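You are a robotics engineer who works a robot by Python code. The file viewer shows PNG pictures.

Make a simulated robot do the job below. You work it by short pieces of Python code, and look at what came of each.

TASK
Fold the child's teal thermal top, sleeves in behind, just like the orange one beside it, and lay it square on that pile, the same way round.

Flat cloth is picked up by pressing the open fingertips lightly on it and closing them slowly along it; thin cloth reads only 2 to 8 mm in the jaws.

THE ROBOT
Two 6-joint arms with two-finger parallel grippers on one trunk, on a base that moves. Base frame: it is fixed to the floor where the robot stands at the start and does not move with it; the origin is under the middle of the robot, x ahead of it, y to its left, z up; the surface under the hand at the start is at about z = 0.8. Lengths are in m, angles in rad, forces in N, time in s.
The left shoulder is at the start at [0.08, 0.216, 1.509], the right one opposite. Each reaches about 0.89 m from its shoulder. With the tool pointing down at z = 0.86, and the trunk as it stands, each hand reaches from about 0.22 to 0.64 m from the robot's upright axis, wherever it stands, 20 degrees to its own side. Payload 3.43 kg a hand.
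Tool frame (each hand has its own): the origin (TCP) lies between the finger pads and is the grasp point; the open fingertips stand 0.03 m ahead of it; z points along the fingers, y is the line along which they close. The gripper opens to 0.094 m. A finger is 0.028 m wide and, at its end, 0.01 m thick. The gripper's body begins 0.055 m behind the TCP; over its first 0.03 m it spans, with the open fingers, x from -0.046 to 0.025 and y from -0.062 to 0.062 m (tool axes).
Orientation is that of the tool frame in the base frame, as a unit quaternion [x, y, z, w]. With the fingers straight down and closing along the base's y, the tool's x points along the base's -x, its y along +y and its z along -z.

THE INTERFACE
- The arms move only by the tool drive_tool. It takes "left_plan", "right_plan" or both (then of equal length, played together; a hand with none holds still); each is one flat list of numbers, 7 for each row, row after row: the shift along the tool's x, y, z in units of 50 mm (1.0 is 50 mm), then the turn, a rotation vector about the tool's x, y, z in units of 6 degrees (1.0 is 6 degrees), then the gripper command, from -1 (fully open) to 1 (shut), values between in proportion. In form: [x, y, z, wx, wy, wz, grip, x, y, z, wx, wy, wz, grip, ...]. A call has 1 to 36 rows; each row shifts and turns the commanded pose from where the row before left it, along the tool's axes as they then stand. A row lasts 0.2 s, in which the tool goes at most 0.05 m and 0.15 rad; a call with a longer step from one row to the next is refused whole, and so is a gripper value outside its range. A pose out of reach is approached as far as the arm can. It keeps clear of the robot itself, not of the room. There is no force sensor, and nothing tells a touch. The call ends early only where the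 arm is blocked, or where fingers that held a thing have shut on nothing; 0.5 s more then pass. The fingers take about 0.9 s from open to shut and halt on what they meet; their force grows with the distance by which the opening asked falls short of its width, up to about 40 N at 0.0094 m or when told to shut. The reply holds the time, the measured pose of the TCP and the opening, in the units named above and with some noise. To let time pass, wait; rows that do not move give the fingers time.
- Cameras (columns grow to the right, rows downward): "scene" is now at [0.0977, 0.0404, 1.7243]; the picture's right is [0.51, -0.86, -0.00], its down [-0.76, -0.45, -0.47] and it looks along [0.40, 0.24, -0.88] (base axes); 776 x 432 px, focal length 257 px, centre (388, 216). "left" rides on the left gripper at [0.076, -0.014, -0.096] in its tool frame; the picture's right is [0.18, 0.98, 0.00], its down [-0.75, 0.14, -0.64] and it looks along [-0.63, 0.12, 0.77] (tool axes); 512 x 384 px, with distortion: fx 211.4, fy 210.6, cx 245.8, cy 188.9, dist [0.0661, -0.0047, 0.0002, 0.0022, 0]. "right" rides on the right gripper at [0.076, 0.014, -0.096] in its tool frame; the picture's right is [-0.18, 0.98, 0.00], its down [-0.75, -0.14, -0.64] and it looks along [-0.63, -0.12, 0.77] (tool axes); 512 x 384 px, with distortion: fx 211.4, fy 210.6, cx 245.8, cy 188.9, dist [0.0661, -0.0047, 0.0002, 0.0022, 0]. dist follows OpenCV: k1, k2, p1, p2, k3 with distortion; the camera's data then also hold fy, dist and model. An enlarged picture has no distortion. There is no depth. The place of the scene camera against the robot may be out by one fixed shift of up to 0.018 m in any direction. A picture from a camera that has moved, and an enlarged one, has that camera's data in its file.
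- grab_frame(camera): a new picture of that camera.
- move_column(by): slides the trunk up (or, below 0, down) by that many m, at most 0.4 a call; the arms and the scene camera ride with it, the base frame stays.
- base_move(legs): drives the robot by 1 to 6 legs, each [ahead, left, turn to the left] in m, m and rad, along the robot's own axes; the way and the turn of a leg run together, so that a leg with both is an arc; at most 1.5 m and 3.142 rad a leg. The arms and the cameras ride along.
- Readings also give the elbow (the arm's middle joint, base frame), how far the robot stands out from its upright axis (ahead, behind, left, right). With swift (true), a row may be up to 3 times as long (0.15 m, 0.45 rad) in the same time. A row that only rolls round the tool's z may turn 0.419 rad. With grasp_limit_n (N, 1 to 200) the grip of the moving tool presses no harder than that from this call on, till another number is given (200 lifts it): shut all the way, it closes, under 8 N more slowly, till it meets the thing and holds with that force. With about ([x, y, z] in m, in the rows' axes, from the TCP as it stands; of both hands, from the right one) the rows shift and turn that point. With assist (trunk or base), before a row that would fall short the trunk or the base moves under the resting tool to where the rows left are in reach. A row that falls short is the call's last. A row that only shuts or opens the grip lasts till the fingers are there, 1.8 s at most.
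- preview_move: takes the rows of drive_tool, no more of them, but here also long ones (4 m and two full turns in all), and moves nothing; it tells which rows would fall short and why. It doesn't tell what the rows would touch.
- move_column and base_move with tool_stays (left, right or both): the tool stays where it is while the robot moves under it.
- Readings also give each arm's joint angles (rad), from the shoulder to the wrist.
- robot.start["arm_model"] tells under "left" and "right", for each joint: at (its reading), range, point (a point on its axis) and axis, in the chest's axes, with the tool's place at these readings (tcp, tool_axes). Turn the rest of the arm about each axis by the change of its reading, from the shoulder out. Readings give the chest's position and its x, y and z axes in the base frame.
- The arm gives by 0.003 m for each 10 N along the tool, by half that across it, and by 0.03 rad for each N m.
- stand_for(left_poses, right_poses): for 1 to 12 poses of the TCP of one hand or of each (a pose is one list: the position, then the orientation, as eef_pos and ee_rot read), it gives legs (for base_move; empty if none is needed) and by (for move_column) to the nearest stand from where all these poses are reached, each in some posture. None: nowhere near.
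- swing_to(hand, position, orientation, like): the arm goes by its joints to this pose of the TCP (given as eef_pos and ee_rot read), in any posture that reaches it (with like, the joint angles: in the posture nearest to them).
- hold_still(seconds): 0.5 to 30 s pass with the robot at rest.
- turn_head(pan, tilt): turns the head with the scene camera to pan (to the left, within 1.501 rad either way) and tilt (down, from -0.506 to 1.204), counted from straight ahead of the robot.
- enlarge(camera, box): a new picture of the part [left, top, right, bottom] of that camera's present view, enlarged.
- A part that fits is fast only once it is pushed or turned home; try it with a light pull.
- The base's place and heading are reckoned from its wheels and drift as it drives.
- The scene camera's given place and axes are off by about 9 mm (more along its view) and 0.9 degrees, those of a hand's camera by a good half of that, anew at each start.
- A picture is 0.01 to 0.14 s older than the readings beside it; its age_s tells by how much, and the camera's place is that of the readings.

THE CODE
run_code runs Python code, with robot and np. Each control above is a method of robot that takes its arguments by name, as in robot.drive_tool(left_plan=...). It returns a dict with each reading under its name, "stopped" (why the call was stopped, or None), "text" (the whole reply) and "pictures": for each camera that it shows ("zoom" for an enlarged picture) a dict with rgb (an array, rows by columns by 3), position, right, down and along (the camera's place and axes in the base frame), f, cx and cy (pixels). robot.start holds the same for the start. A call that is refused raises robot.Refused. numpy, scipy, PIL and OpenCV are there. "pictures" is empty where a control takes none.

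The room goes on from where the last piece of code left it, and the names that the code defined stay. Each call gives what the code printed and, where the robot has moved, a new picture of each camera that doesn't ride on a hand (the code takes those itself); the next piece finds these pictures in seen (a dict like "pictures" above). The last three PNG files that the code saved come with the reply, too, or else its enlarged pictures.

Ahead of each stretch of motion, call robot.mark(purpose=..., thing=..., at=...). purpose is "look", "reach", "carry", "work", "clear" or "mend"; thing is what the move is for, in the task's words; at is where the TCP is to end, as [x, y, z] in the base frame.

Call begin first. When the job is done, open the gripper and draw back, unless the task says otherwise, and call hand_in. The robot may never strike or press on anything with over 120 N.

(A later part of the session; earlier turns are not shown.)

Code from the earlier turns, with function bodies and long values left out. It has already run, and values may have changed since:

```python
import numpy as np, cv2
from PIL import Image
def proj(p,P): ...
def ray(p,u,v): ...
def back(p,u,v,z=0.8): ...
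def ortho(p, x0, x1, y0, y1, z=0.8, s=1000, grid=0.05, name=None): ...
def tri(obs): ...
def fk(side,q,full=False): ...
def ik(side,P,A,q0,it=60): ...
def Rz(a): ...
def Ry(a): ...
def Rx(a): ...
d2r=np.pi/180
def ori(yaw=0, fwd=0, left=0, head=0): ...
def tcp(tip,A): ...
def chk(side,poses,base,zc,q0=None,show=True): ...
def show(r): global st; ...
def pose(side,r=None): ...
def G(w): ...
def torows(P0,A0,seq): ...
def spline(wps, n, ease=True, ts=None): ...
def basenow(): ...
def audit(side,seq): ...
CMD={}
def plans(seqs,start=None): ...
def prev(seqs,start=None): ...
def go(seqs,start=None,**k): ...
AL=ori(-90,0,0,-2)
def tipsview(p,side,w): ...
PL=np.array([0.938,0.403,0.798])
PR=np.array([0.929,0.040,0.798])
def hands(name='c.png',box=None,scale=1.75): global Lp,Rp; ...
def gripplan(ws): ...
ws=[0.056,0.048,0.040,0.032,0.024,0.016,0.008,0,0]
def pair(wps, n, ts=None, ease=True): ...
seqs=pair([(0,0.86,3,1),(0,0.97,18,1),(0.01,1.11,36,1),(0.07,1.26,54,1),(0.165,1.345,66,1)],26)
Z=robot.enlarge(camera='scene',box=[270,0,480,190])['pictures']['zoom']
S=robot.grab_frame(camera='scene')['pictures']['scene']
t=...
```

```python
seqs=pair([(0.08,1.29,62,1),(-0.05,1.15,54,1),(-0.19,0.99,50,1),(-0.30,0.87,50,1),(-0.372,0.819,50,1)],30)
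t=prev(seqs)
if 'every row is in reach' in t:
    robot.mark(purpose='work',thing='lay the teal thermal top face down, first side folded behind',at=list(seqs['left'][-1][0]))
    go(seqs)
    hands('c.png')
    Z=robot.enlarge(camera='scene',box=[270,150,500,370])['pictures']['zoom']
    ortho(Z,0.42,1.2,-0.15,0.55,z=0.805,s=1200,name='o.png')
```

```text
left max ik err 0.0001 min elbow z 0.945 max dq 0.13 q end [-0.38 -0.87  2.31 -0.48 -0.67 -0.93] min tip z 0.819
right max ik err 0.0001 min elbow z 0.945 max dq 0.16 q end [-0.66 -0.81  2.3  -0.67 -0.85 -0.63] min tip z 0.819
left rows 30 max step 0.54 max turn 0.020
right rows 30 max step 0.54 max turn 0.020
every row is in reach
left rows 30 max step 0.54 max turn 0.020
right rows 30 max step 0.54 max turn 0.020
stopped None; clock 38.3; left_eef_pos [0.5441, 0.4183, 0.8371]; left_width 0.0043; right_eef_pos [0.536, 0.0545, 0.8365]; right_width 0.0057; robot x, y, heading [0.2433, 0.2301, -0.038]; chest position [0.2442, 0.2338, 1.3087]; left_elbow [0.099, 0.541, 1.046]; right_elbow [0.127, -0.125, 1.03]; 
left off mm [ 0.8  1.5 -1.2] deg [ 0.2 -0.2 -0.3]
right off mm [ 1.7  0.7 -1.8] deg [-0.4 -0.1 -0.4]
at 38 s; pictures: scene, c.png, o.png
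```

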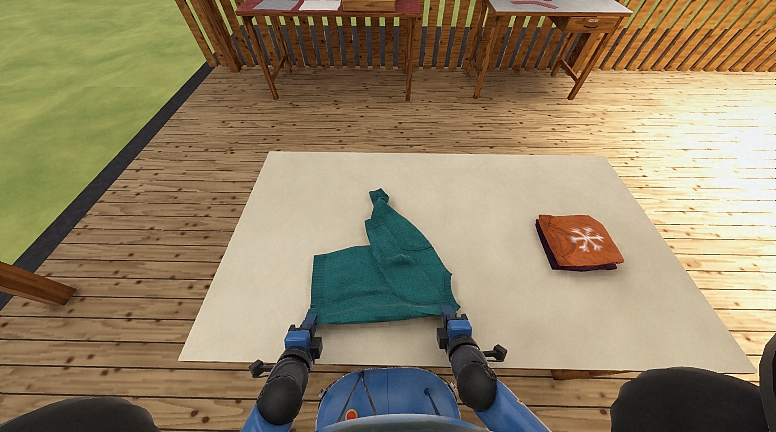

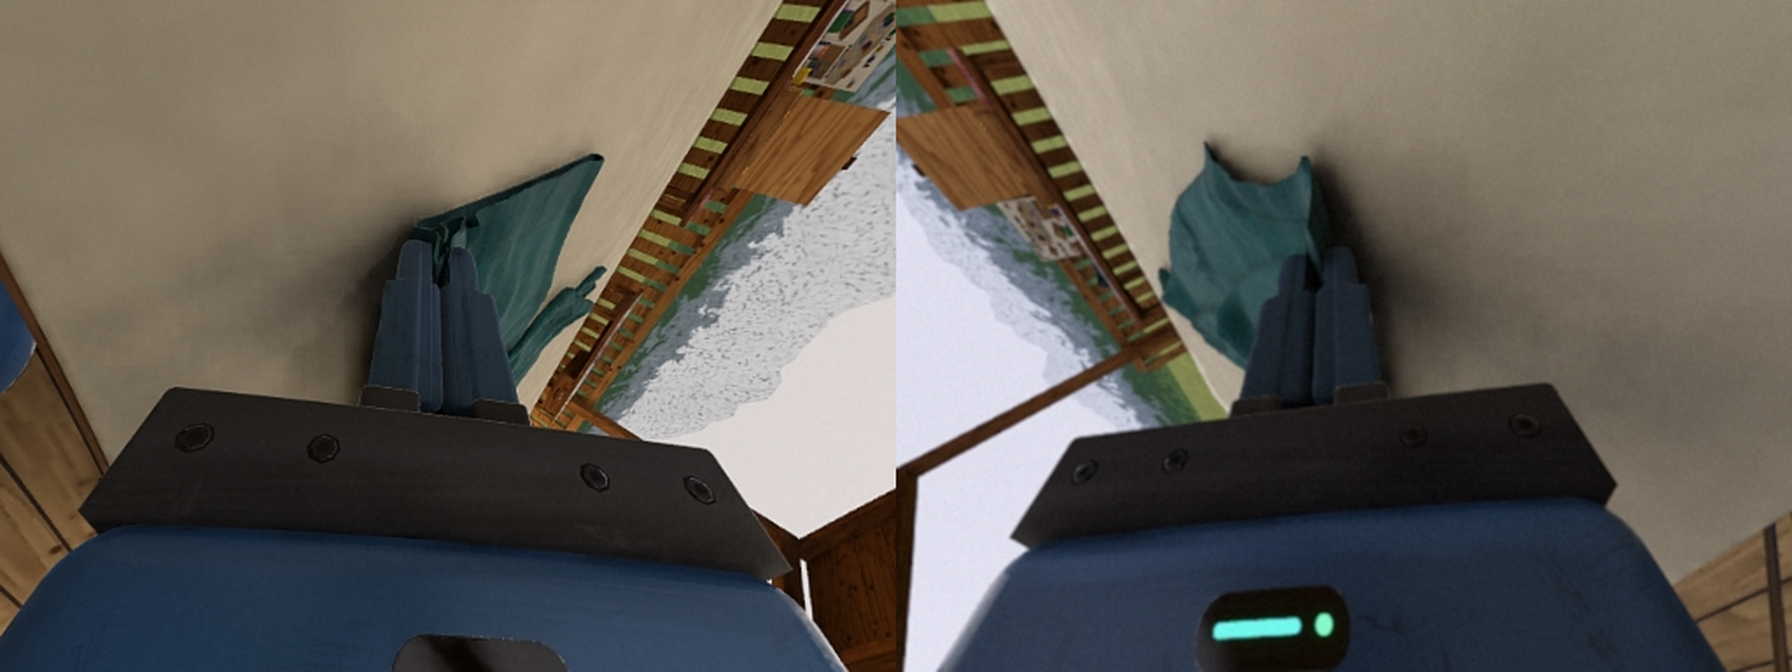

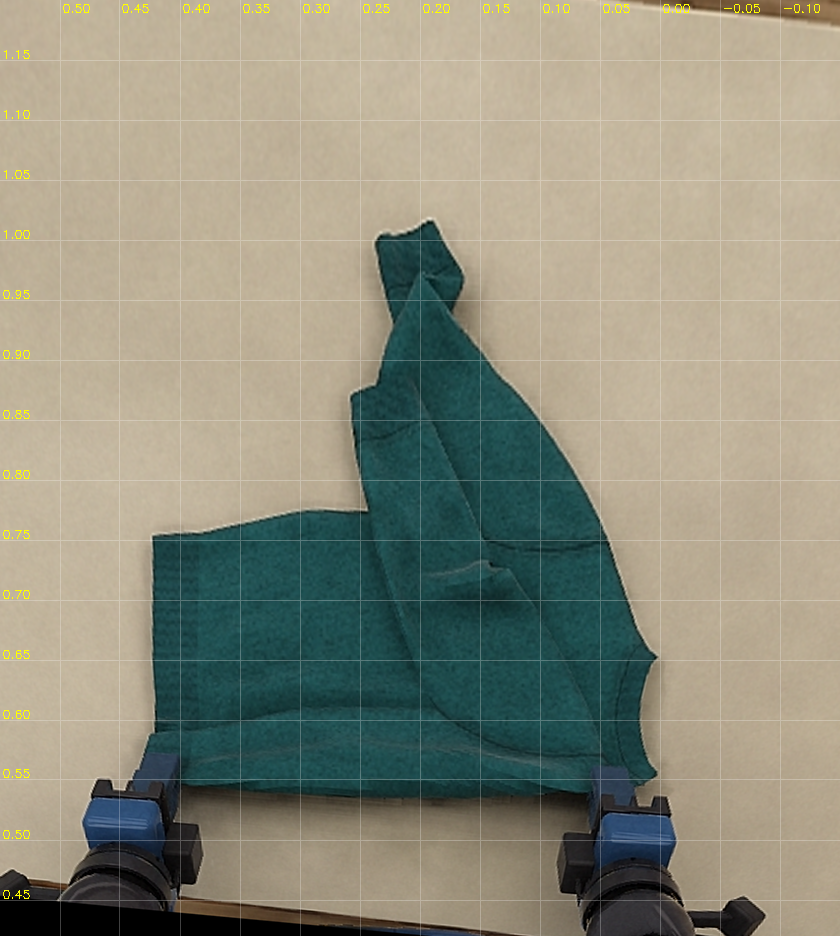

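```python
Z=robot.enlarge(camera='scene',box=[295,230,475,335])['pictures']['zoom']
def up(p,name,k=2,gain=1.35):
    im=np.clip(p['rgb'].astype(float)*gain,0,255).astype(np.uint8)
    Image.fromarray(im).resize((im.shape[1]*k,im.shape[0]*k),Image.LANCZOS).save(name)
up(Z,'z.png')
Z=robot.enlarge(camera='scene',box=[330,180,450,255])['pictures']['zoom']
up(Z,'z2.png')
hands('c.png',box=[170,70,370,220])
```

```text
at 38 s; pictures: z.png, z2.png, c.png
```

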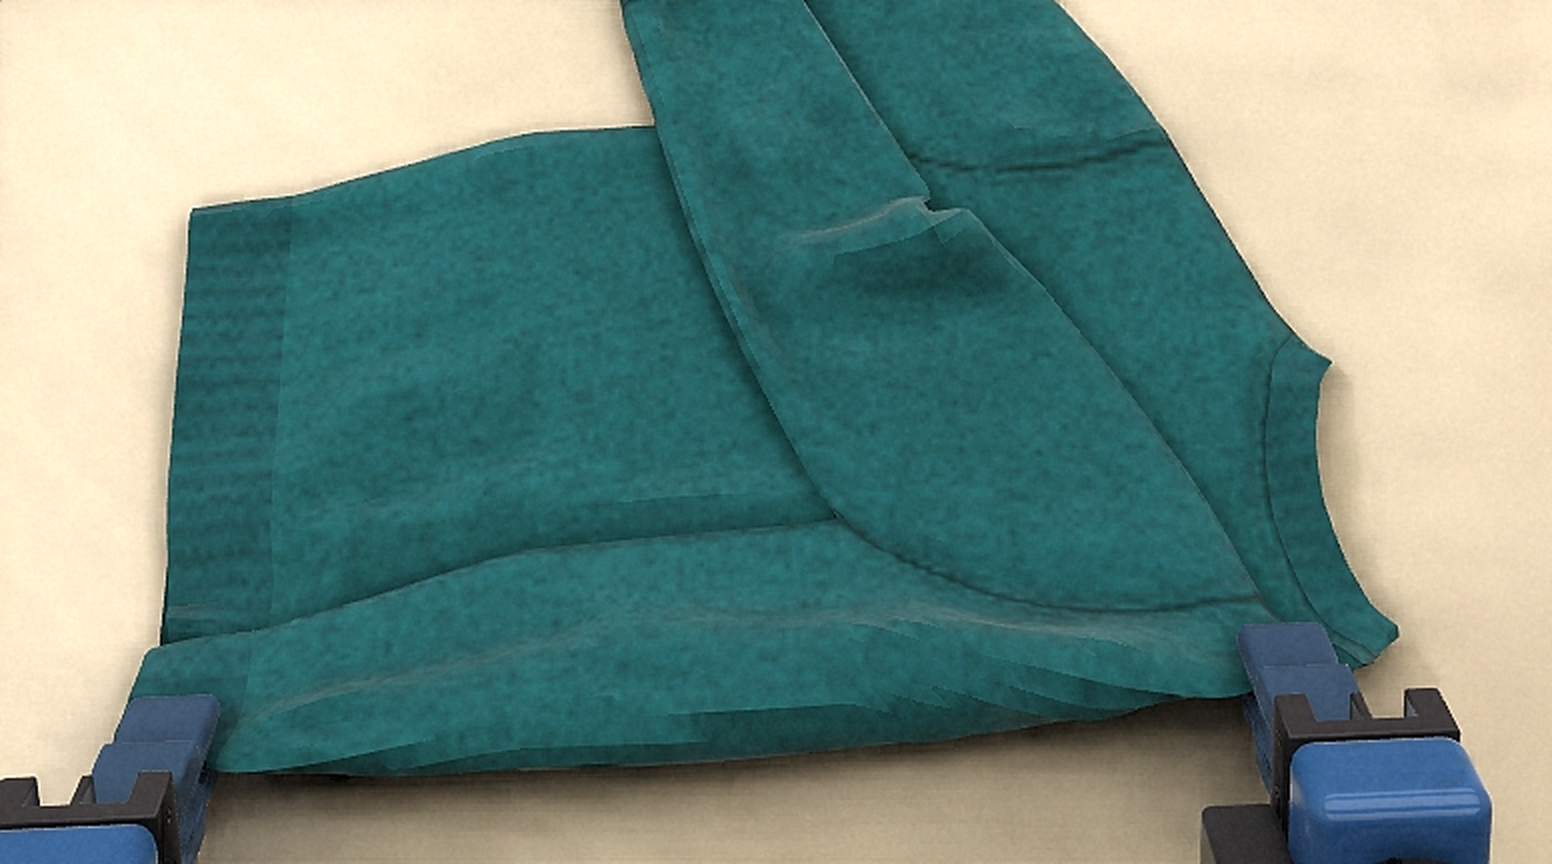

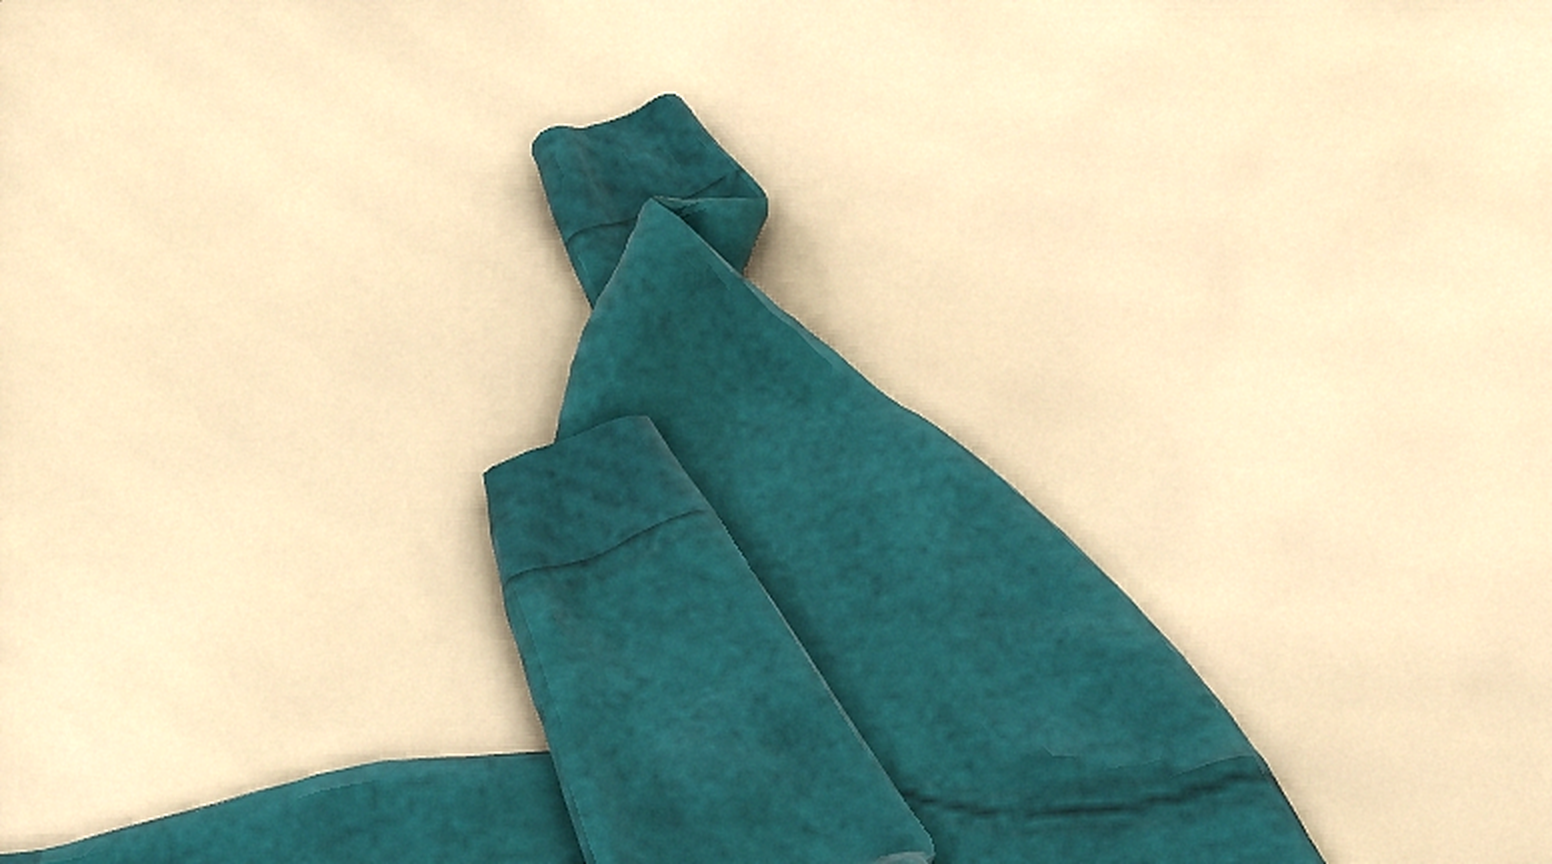

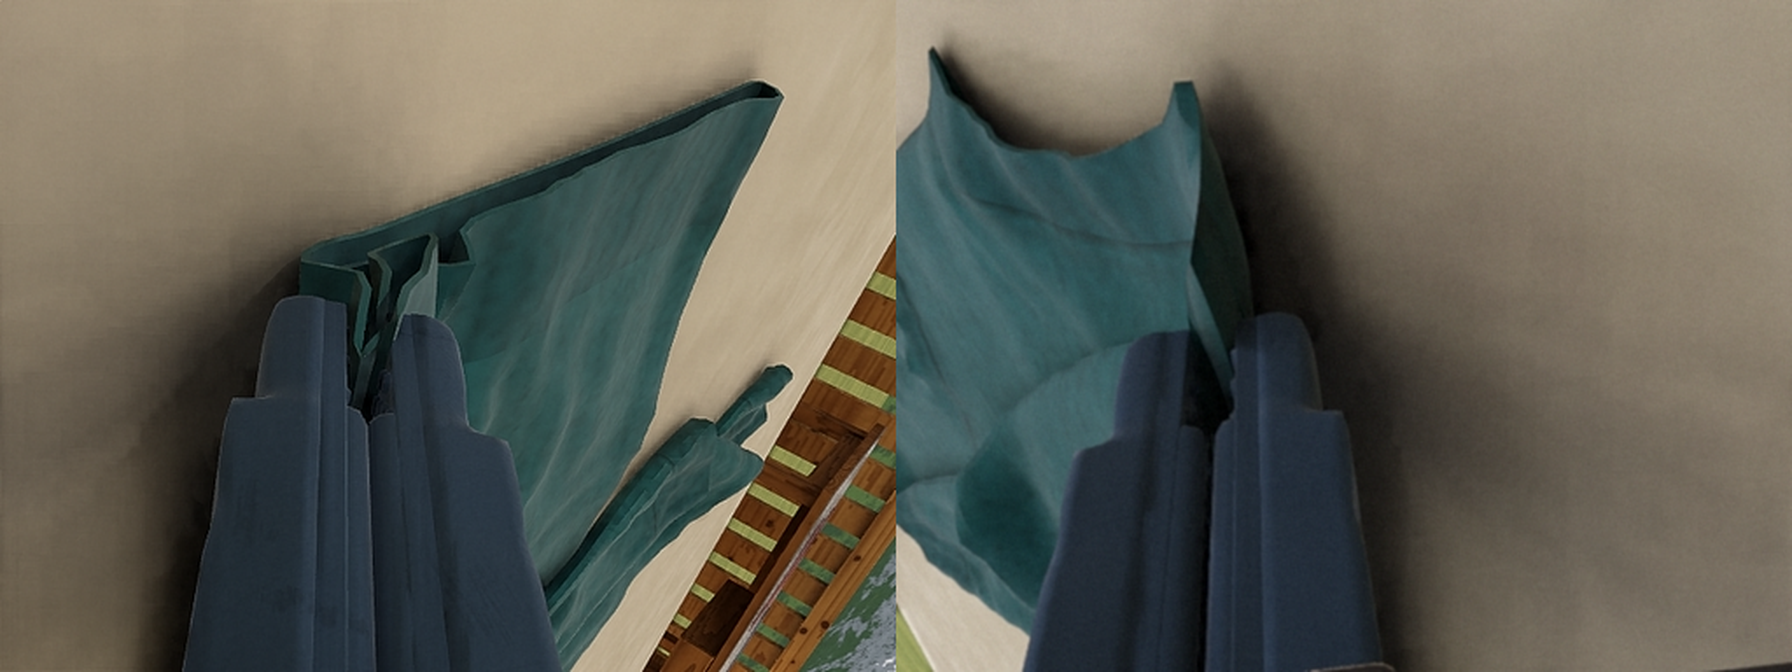

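```python
seqs=pair([(-0.402,0.815,46,1)],5)
t=prev(seqs)
if 'every row is in reach' in t:
    go(seqs)
    hands('c.png',box=[170,70,370,220])
    Z=robot.enlarge(camera='scene',box=[270,150,500,370])['pictures']['zoom']
    ortho(Z,0.42,1.1,-0.15,0.55,z=0.805,s=1200,name='o.png')
```

```text
left max ik err 0.0001 min elbow z 1.048 max dq 0.07 q end [-0.54 -0.93  2.35 -0.56 -0.78 -0.75] min tip z 0.815
right max ik err 0.0001 min elbow z 1.032 max dq 0.05 q end [-0.84 -0.86  2.34 -0.69 -1.   -0.49] min tip z 0.815
left rows 5 max step 0.18 max turn 0.023
right rows 5 max step 0.19 max turn 0.023
every row is in reach
left rows 5 max step 0.18 max turn 0.023
right rows 5 max step 0.19 max turn 0.023
stopped None; clock 39.9; left_eef_pos [0.5148, 0.4183, 0.8357]; left_width 0.0043; right_eef_pos [0.5054, 0.0549, 0.8361]; right_width 0.0057; robot x, y, heading [0.2433, 0.2301, -0.038]; chest position [0.2442, 0.2337, 1.3087]; left_elbow [0.11, 0.593, 1.062]; right_elbow [0.143, -0.168, 1.045]; 
left off mm [ 0.1  0.5 -0.1] deg [-0.1  0.1  0.2]
right off mm [-0.3  0.1  0.3] deg [-0.2 -0.2  0.1]
at 40 s; pictures: scene, c.png, o.png
```

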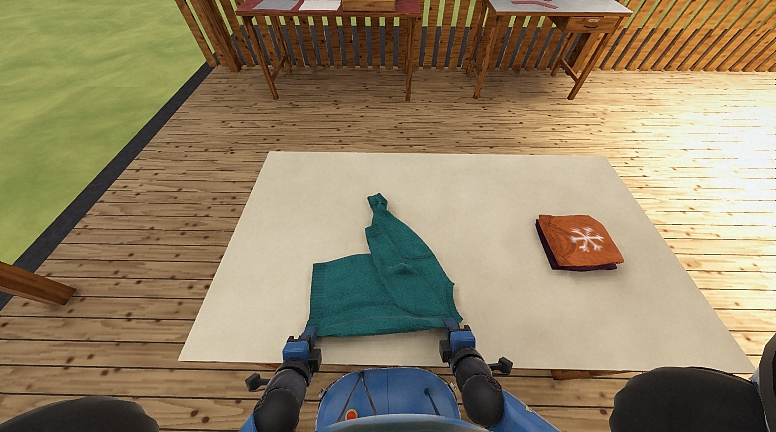

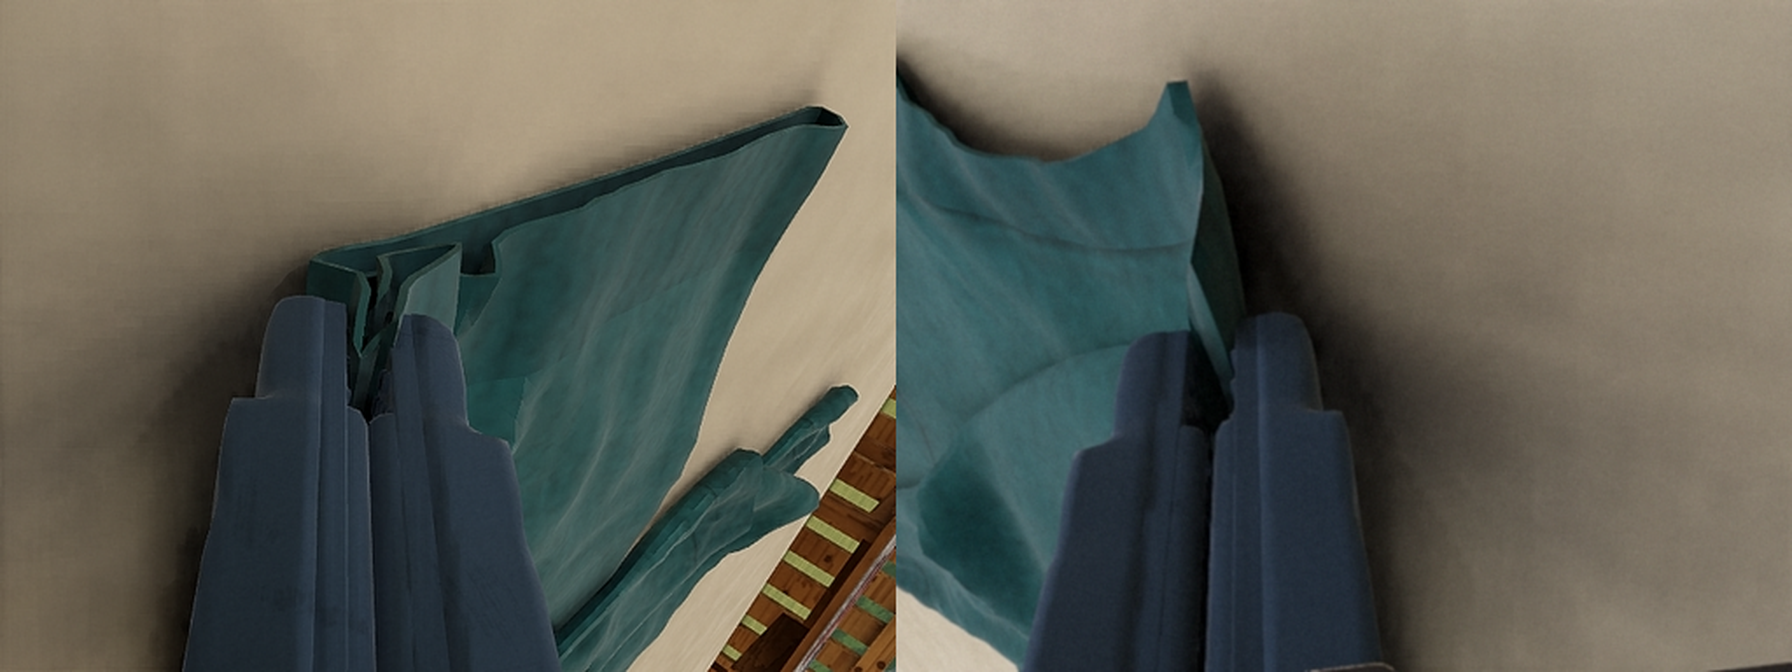

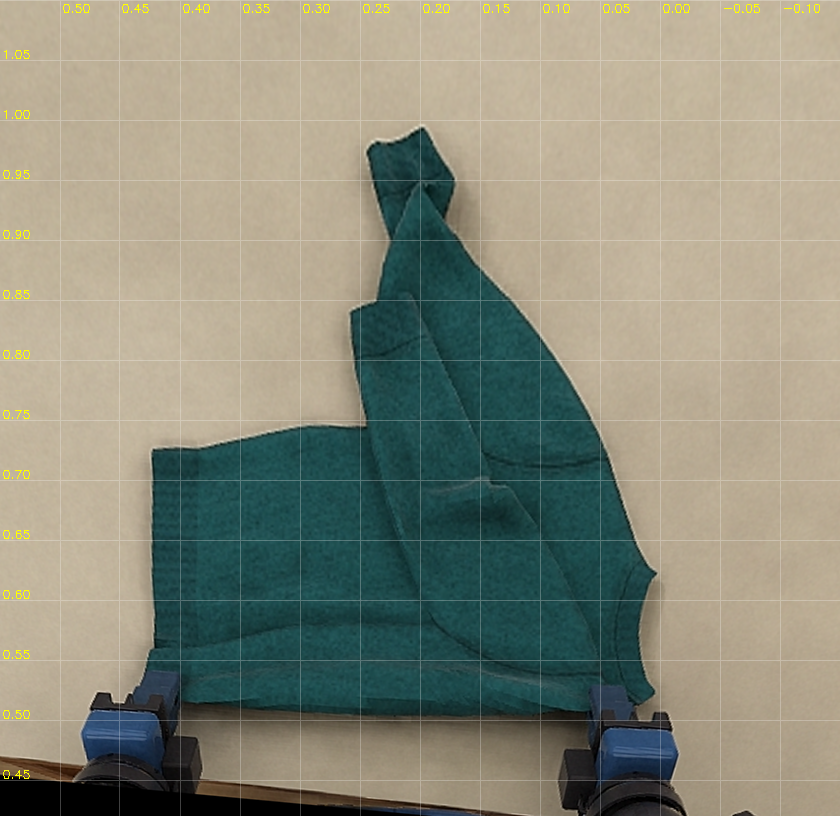

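```python
robot.mark(purpose='clear',thing='teal thermal top, first side fold',at=[0.50,0.42,0.90])
show(robot.drive_tool(left_plan=gripplan([0.02]),right_plan=gripplan([0.02])))
def wp(tip,A,w): return (tcp(tip,A),A,G(w) if w is not None else 1.0)
def tip(side):
    P,A=pose(side); return P+0.03*A[:,2]
W2=0.044
tl,tr=tip('left'),tip('right')
sl=spline([(*pose('left'),G(.02)),wp(tl+[-0.022,0,0.022],ori(-90,36,0,-2),.024),wp(tl+[-0.02,0,0.065],ori(-90,24,0,-2),.035),wp([0.65,0.35,0.93],ori(-90,8,0,-2),W2),wp([0.815,0.255,0.875],ori(-88,0,0,0),W2)],20)
sr=spline([(*pose('right'),G(.02)),wp(tr+[-0.022,0,0.022],ori(90,36,0,-2),.024),wp(tr+[-0.02,0,0.065],ori(90,24,0,-2),.035),wp([0.60,0.0,0.91],ori(90,10,0,-2),W2),wp([0.72,-0.04,0.91],ori(90,0,0,-2),W2)],20,ts=None)
seqs={'left':sl,'right':sr}
t=prev(seqs)
if 'every row is in reach' in t:
    robot.mark(purpose='reach',thing='cuff of the first sleeve',at=list(sl[-1][0]))
    go(seqs)
    hands('c.png')
    Z=robot.enlarge(camera='scene',box=[270,170,500,370])['pictures']['zoom']
    a=ortho(Z,0.42,1.05,-0.1,0.5,z=0.805,s=1200); b=ortho(Lp,0.42,1.05,-0.1,0.5,z=0.805,s=1200)
    Image.fromarray(np.hstack([a,b])).save('o.png')
```

```text
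stopped None; clock 40.8; left_eef_pos [0.5148, 0.4183, 0.8357]; left_width 0.0203; right_eef_pos [0.5054, 0.0548, 0.8357]; right_width 0.0197; robot x, y, heading [0.2433, 0.2301, -0.038]; chest position [0.2441, 0.2337, 1.3087]; left_elbow [0.11, 0.593, 1.062]; right_elbow [0.143, -0.168, 1.045]; 
left max ik err 0.1116 min elbow z 0.945 max dq 0.21 q end [-0.33  0.52  1.47  0.   -1.99 -1.16] min tip z 0.818
right max ik err 0.1006 min elbow z 0.945 max dq 0.15 q end [ 0.09  0.3   1.98 -0.   -2.01 -1.67] min tip z 0.817
left rows 20 max step 0.67 max turn 0.082
right rows 20 max step 0.52 max turn 0.062
left hand would fall short: row 4, 5, 6, 7, 8, 9, 10, 11 (row 4: joint 3 at its end (1 is at the shoulder); short by 0.007 m and 0.035 rad; another posture of the arm reaches the last pose; with assist the robot looks for a place from which the rows are in reach)
right hand would fall short: row 5, 6, 7, 8, 9, 10, 11, 12 (row 5: joint 3 at its end (1 is at the shoulder); short by 0.004 m and 0.017 rad; the last pose is in reach with the trunk moved by 0.1 m; with assist the robot looks for a place from which the rows are in reach)
at 41 s; pictures: scene
```

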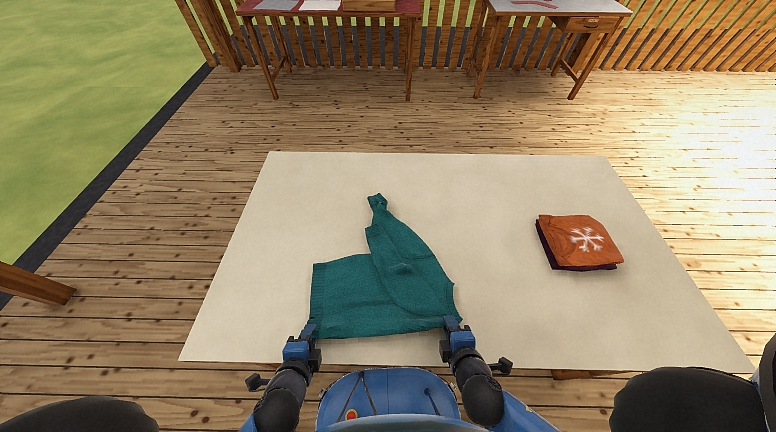

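```python
tl,tr=tip('left'),tip('right')
sl=spline([(*pose('left'),G(.02)),wp(tl+[-0.026,0,0.017],ori(-90,38,0,-2),.024)],4)
sr=spline([(*pose('right'),G(.02)),wp(tr+[-0.026,0,0.017],ori(90,38,0,-2),.024)],4)
seqs={'left':sl,'right':sr}
t=prev(seqs)
if 'every row is in reach' in t:
    robot.mark(purpose='clear',thing='teal thermal top, first side fold',at=list(sl[-1][0]+[0,0,0.15]))
    go(seqs)
    show(robot.move_column(by=0.15))
    Z=robot.enlarge(camera='scene',box=[290,180,490,350])['pictures']['zoom']
    up(Z,'z.png')
    a=ortho(Z,0.42,1.05,-0.1,0.5,z=0.805,s=1400,name='o.png')
```

```text
left max ik err 0.0001 min elbow z 1.063 max dq 0.07 q end [-0.57 -0.96  2.48 -0.41 -0.98 -0.86] min tip z 0.818
right max ik err 0.0000 min elbow z 1.046 max dq 0.06 q end [-0.86 -0.89  2.47 -0.53 -1.16 -0.61] min tip z 0.818
left rows 4 max step 0.22 max turn 0.051
right rows 4 max step 0.22 max turn 0.052
every row is in reach
left rows 4 max step 0.22 max turn 0.051
right rows 4 max step 0.22 max turn 0.052
stopped None; clock 42.6; left_eef_pos [0.4924, 0.4179, 0.8551]; left_width 0.0232; right_eef_pos [0.4819, 0.0545, 0.8558]; right_width 0.0237; robot x, y, heading [0.2433, 0.2301, -0.038]; chest position [0.2442, 0.2337, 1.3087]; left_elbow [0.111, 0.607, 1.07]; right_elbow [0.137, -0.173, 1.053]; 
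left off mm [ 0.5 -0.3 -0.4] deg [ 0.  -0.   0.2]
right off mm [-0.7 -0.2  0.2] deg [ 0.6  0.  -0.1]
stopped None; clock 45.0; left_eef_pos [0.4924, 0.4181, 1.0044]; left_width 0.0232; right_eef_pos [0.4824, 0.0546, 1.0052]; right_width 0.0237; robot x, y, heading [0.2433, 0.2301, -0.038]; chest position [0.2443, 0.2336, 1.4579]; left_elbow [0.108, 0.604, 1.219]; right_elbow [0.136, -0.172, 1.202];
at 45 s; pictures: scene, z.png, o.png
```

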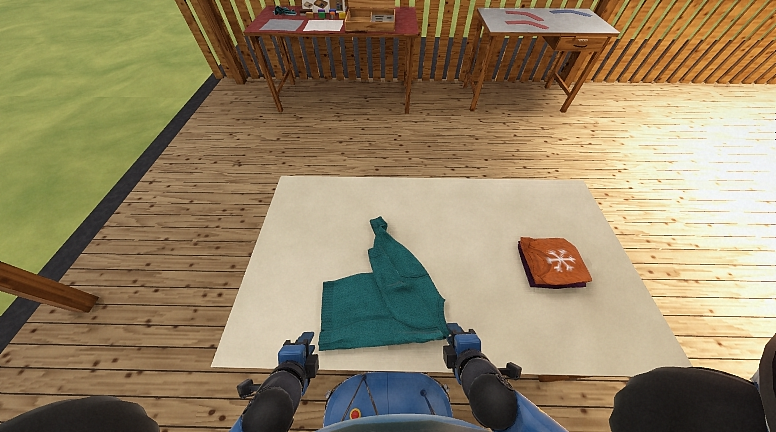

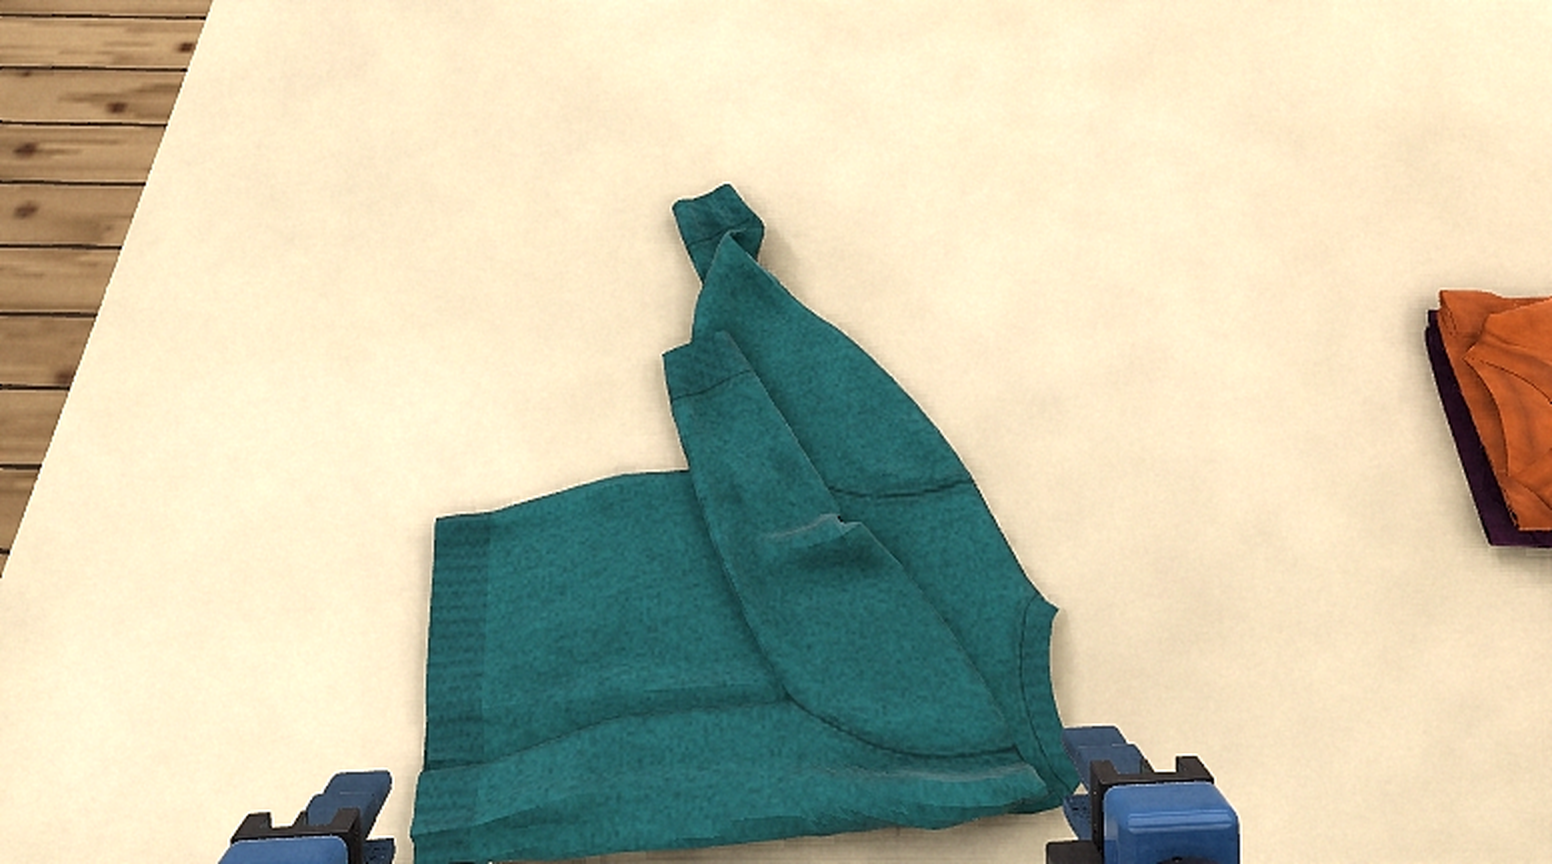

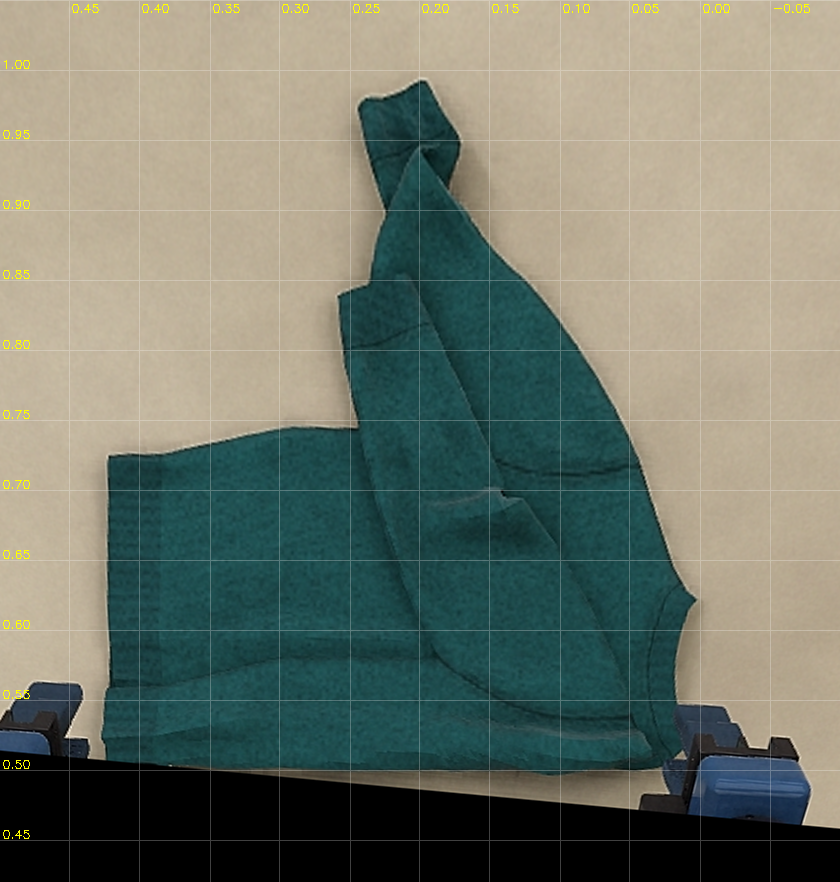

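```python
sl=spline([(*pose('left'),G(.024)),wp([0.68,0.33,0.95],ori(-90,16,0,-2),W2),wp([0.82,0.25,0.865],ori(-88,0,0,0),W2)],13)
sr=spline([(*pose('right'),G(.024)),wp([0.63,0.0,0.96],ori(90,16,0,-2),W2),wp([0.73,-0.04,0.92],ori(90,0,0,-2),W2)],13)
seqs={'left':sl,'right':sr}
t=prev(seqs)
if 'every row is in reach' in t:
    robot.mark(purpose='reach',thing='cuff of the first sleeve',at=list(sl[-1][0]))
    go(seqs)
    hands('c.png')
    a=ortho(Lp,0.65,1.03,0.05,0.40,z=0.807,s=2000); b=ortho(Rp,0.5,0.88,-0.05,0.30,z=0.807,s=2000)
    Image.fromarray(np.hstack([a,b])).save('o.png')
```

```text
left max ik err 0.0001 min elbow z 1.094 max dq 0.23 q end [-0.34  0.52  0.98  0.   -1.49 -1.15] min tip z 0.865
right max ik err 0.0001 min elbow z 1.094 max dq 0.30 q end [ 0.09  0.18  1.65  0.   -1.83 -1.67] min tip z 0.920
left rows 13 max step 0.72 max turn 0.067
right rows 13 max step 0.49 max turn 0.062
every row is in reach
left rows 13 max step 0.72 max turn 0.067
right rows 13 max step 0.49 max turn 0.062
stopped None; clock 48.2; left_eef_pos [0.8195, 0.2491, 0.8954]; left_width 0.0424; right_eef_pos [0.7296, -0.0389, 0.9505]; right_width 0.0438; robot x, y, heading [0.2432, 0.2301, -0.038]; chest position [0.244, 0.2338, 1.4579]; left_elbow [0.528, 0.367, 1.161]; right_elbow [0.416, 0.002, 1.108]; 
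left off mm [-0.5 -0.9  0.4] deg [-0.1 -0.1 -0.1]
right off mm [-0.4  1.1  0.5] deg [-0.4  0.1  0.5]
at 48 s; pictures: scene, c.png, o.png
```

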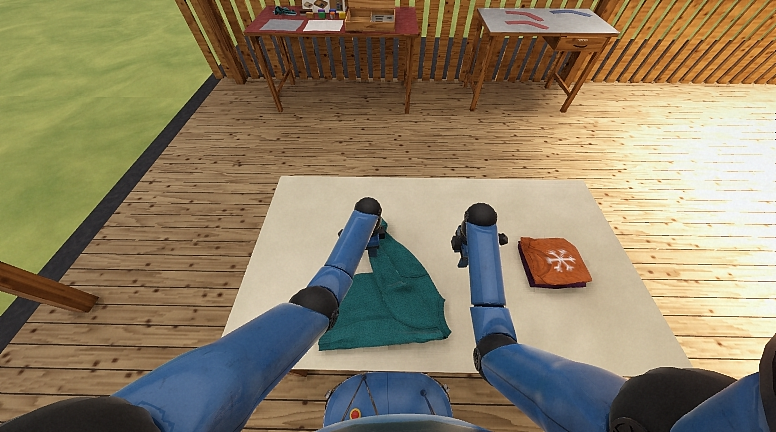

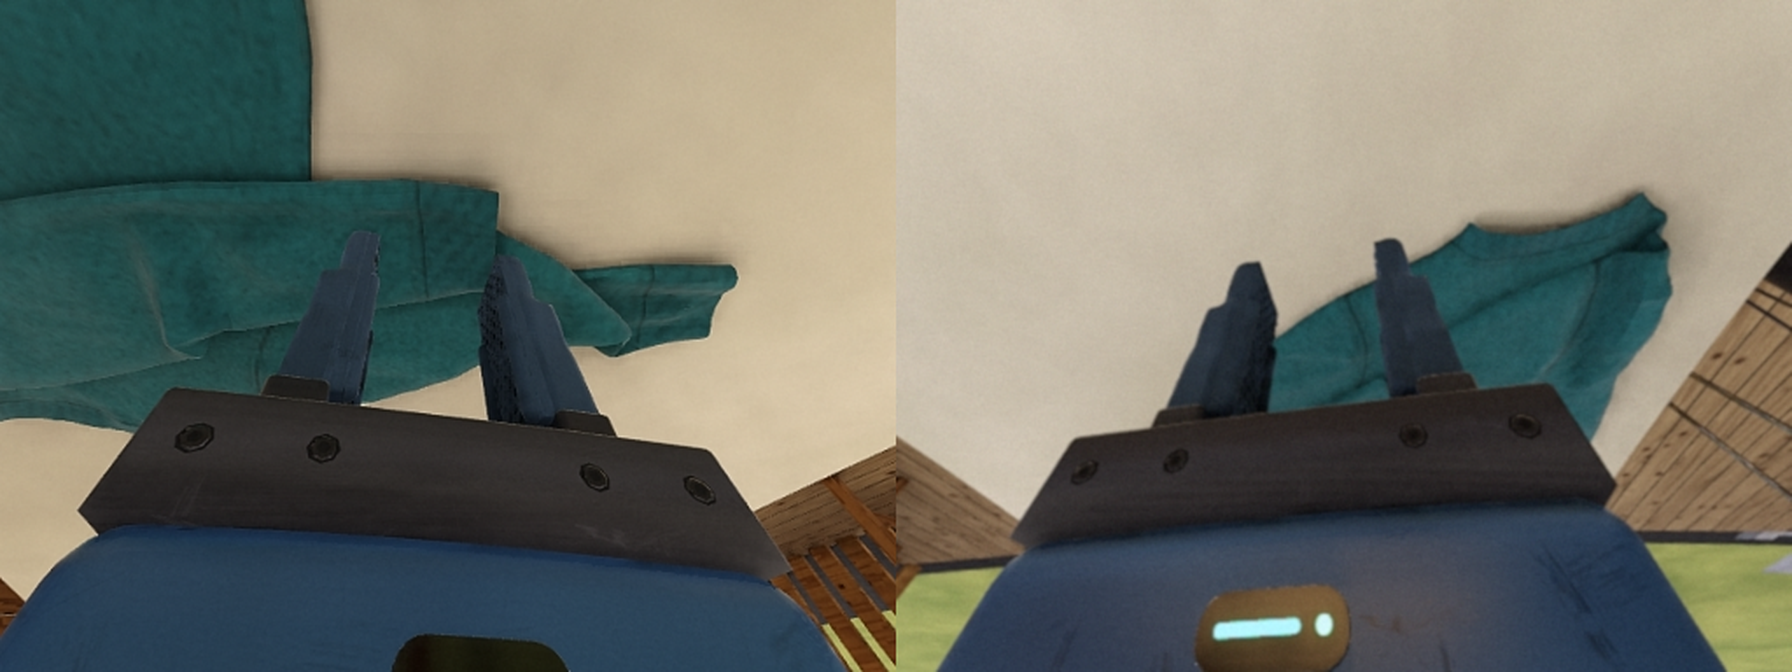

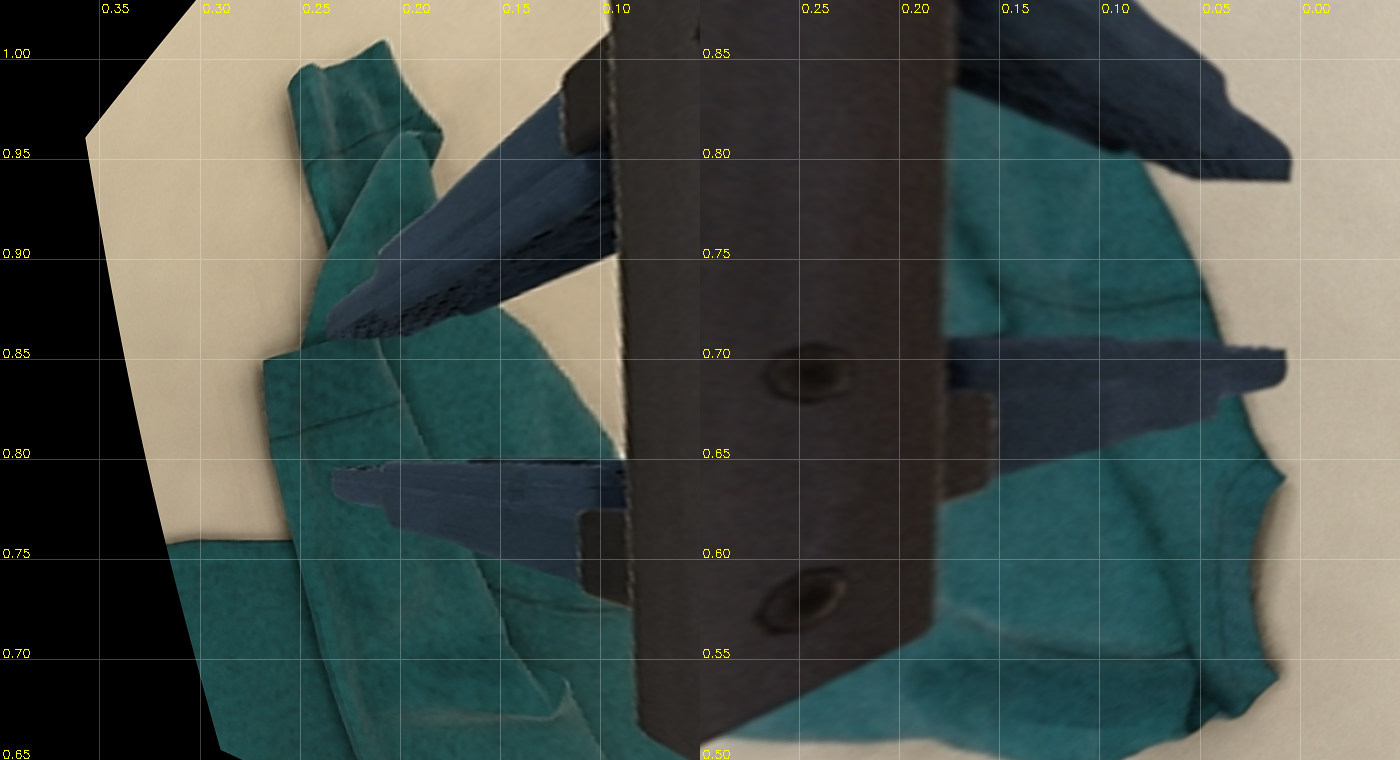

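```python
def closeseq(side,w0,n=9,rise=0.001):
    P,A,_=CMD[side]
    ws=list(np.linspace(w0,0,n+1)[1:])+[0,0,0]
    return [(P+np.array([0,0,rise*(i+1)/len(ws)]),A,G(w)) for i,w in enumerate(ws)]
def cs(*sides): return {s:CMD[s][:2] for s in sides}
A1=ori(-78,0,0,0); Q1=np.array([0.80,0.25,0.799])
robot.mark(purpose='reach',thing='cuff of the first sleeve',at=list(tcp(Q1,A1)))
go({'left':spline([(*pose('left'),G(W2)),wp(Q1+[0,0,0.02],A1,W2),wp(Q1,A1,W2)],6)})
hands('c0.png',box=[130,70,370,250])
robot.mark(purpose='work',thing='pinch the cuff of the first sleeve',at=list(tcp(Q1,A1)))
go({'left':closeseq('left',W2,8)},start=cs('left'))
hands('c.png',box=[130,70,370,250])
```

```text
left rows 6 max step 0.33 max turn 0.056
stopped None; clock 49.8; left_eef_pos [0.8001, 0.2501, 0.8324]; left_width 0.0423; right_eef_pos [0.7287, -0.0388, 0.9509]; right_width 0.0438; robot x, y, heading [0.2432, 0.2301, -0.038]; chest position [0.2426, 0.2338, 1.458]; left_elbow [0.53, 0.363, 1.163]; right_elbow [0.416, 0.002, 1.108]; 
left off mm [0.1 0.1 3.4] deg [ 0.  -0.2  0. ]
left rows 11 max step 0.00 max turn 0.000
stopped None; clock 53.8; left_eef_pos [0.8011, 0.2496, 0.8325]; left_width 0.0031; right_eef_pos [0.7297, -0.0393, 0.9505]; right_width 0.0438; robot x, y, heading [0.2433, 0.2301, -0.038]; chest position [0.2438, 0.2334, 1.4579]; left_elbow [0.529, 0.364, 1.162]; right_elbow [0.416, 0.002, 1.108]; 
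left off mm [ 1.1 -0.4  2.5] deg [-0.3 -0.   0.1]
at 54 s; pictures: scene, c0.png, c.png
```

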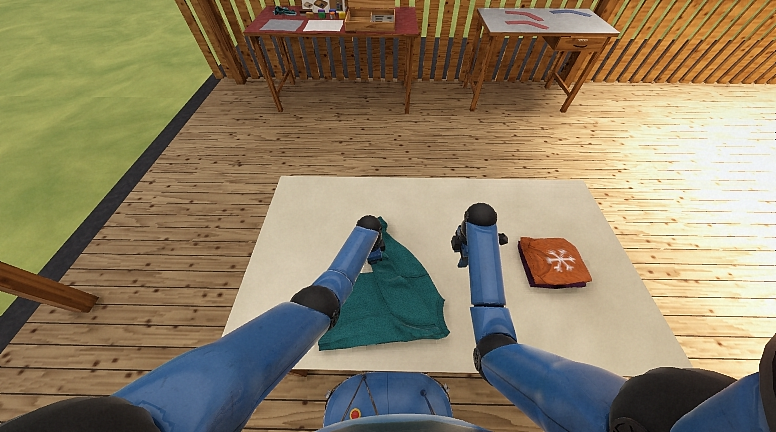

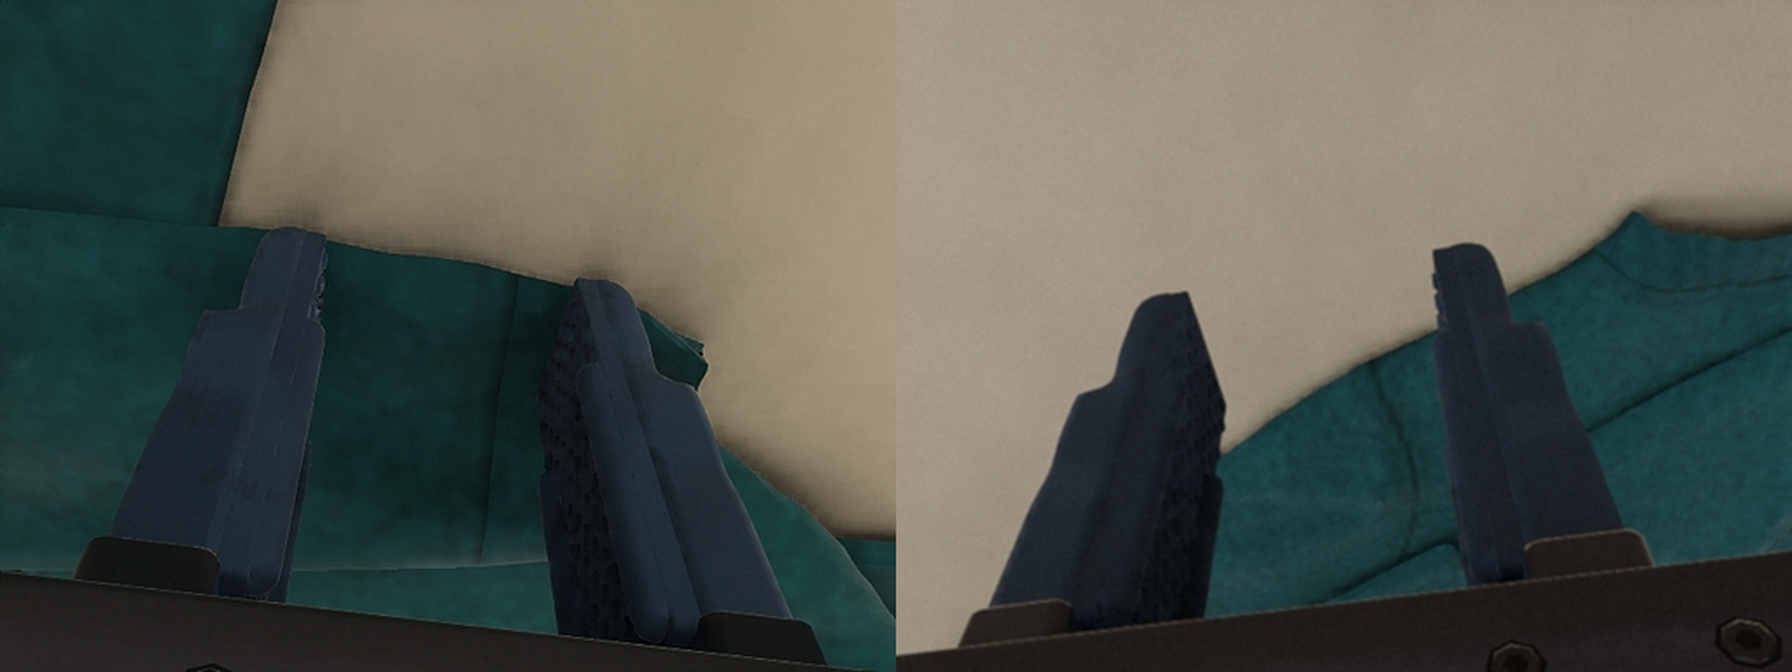

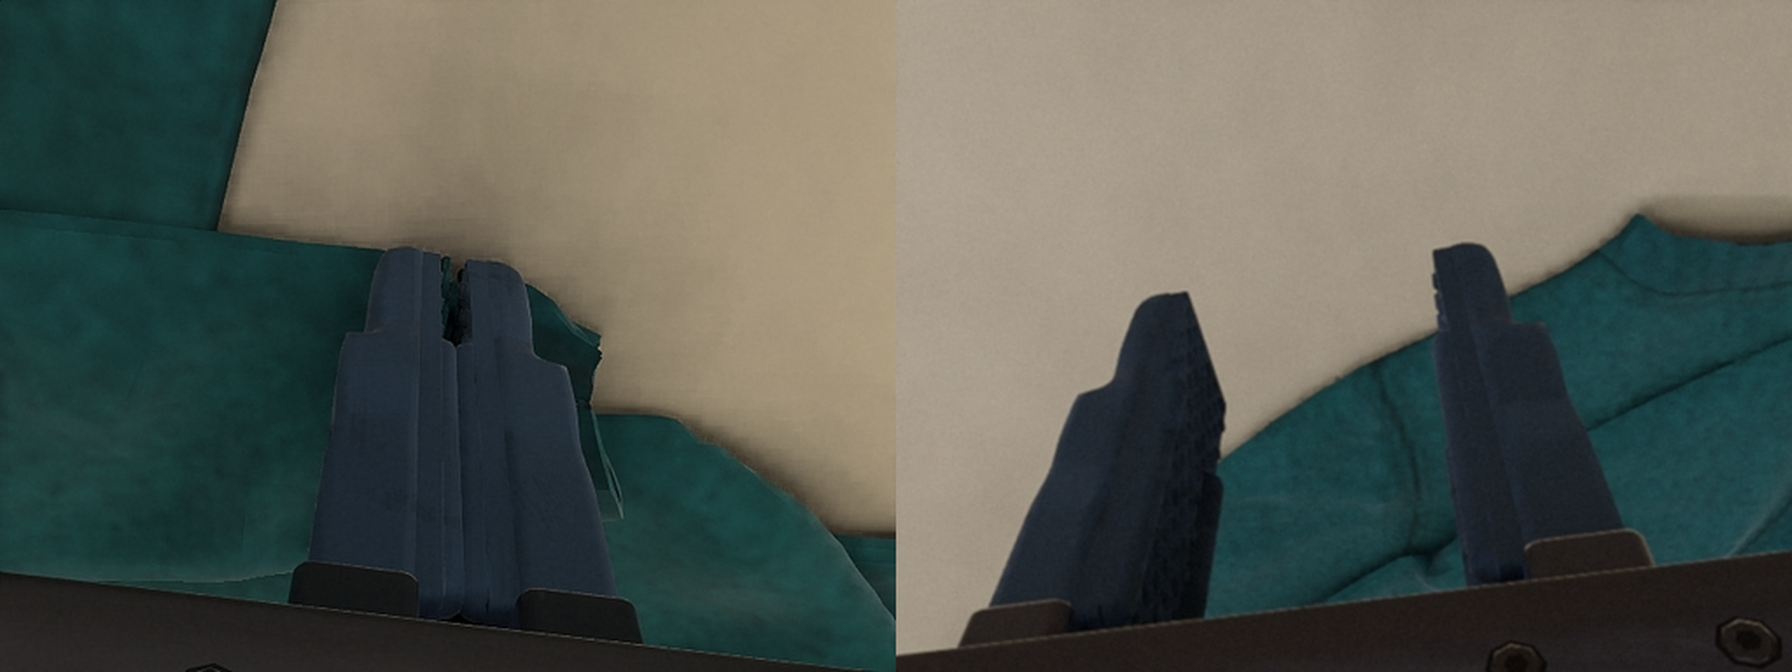

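```python
sl=spline([(*CMD['left'][:2],1),wp([0.78,0.255,0.86],ori(-84,0,0,0),None),wp([0.725,0.268,0.92],ori(-105,0,-4,0),None),wp([0.665,0.285,0.935],ori(-130,0,-12,0),None)],12)
sl2=spline([sl[-1],wp([0.628,0.322,0.885],ori(-152,0,-25,0),None),wp([0.617,0.352,0.828],ori(-162,0,-38,0),None)],10)
t=prev({'left':sl+sl2},start=cs('left'))
if 'every row is in reach' in t:
    robot.mark(purpose='work',thing='fold the first sleeve in along the back',at=list(sl2[-1][0]))
    go({'left':sl},start=cs('left'))
    hands('c.png')
    Z=robot.enlarge(camera='scene',box=[290,200,490,360])['pictures']['zoom']
    up(Z,'z.png')
```

```text
left max ik err 0.0156 min elbow z 1.094 max dq 0.19 q end [ 0.22 -0.16  1.59  0.65 -1.57 -3.  ] min tip z 0.815
left rows 22 max step 0.56 max turn 0.100
left hand would fall short: row 22 (row 22: joint 6 at its end (1 is at the shoulder); short by 0.005 m and 0.017 rad; another posture of the arm reaches the last pose; with assist the robot looks for a place from which the rows are in reach)
at 54 s; pictures: scene
```

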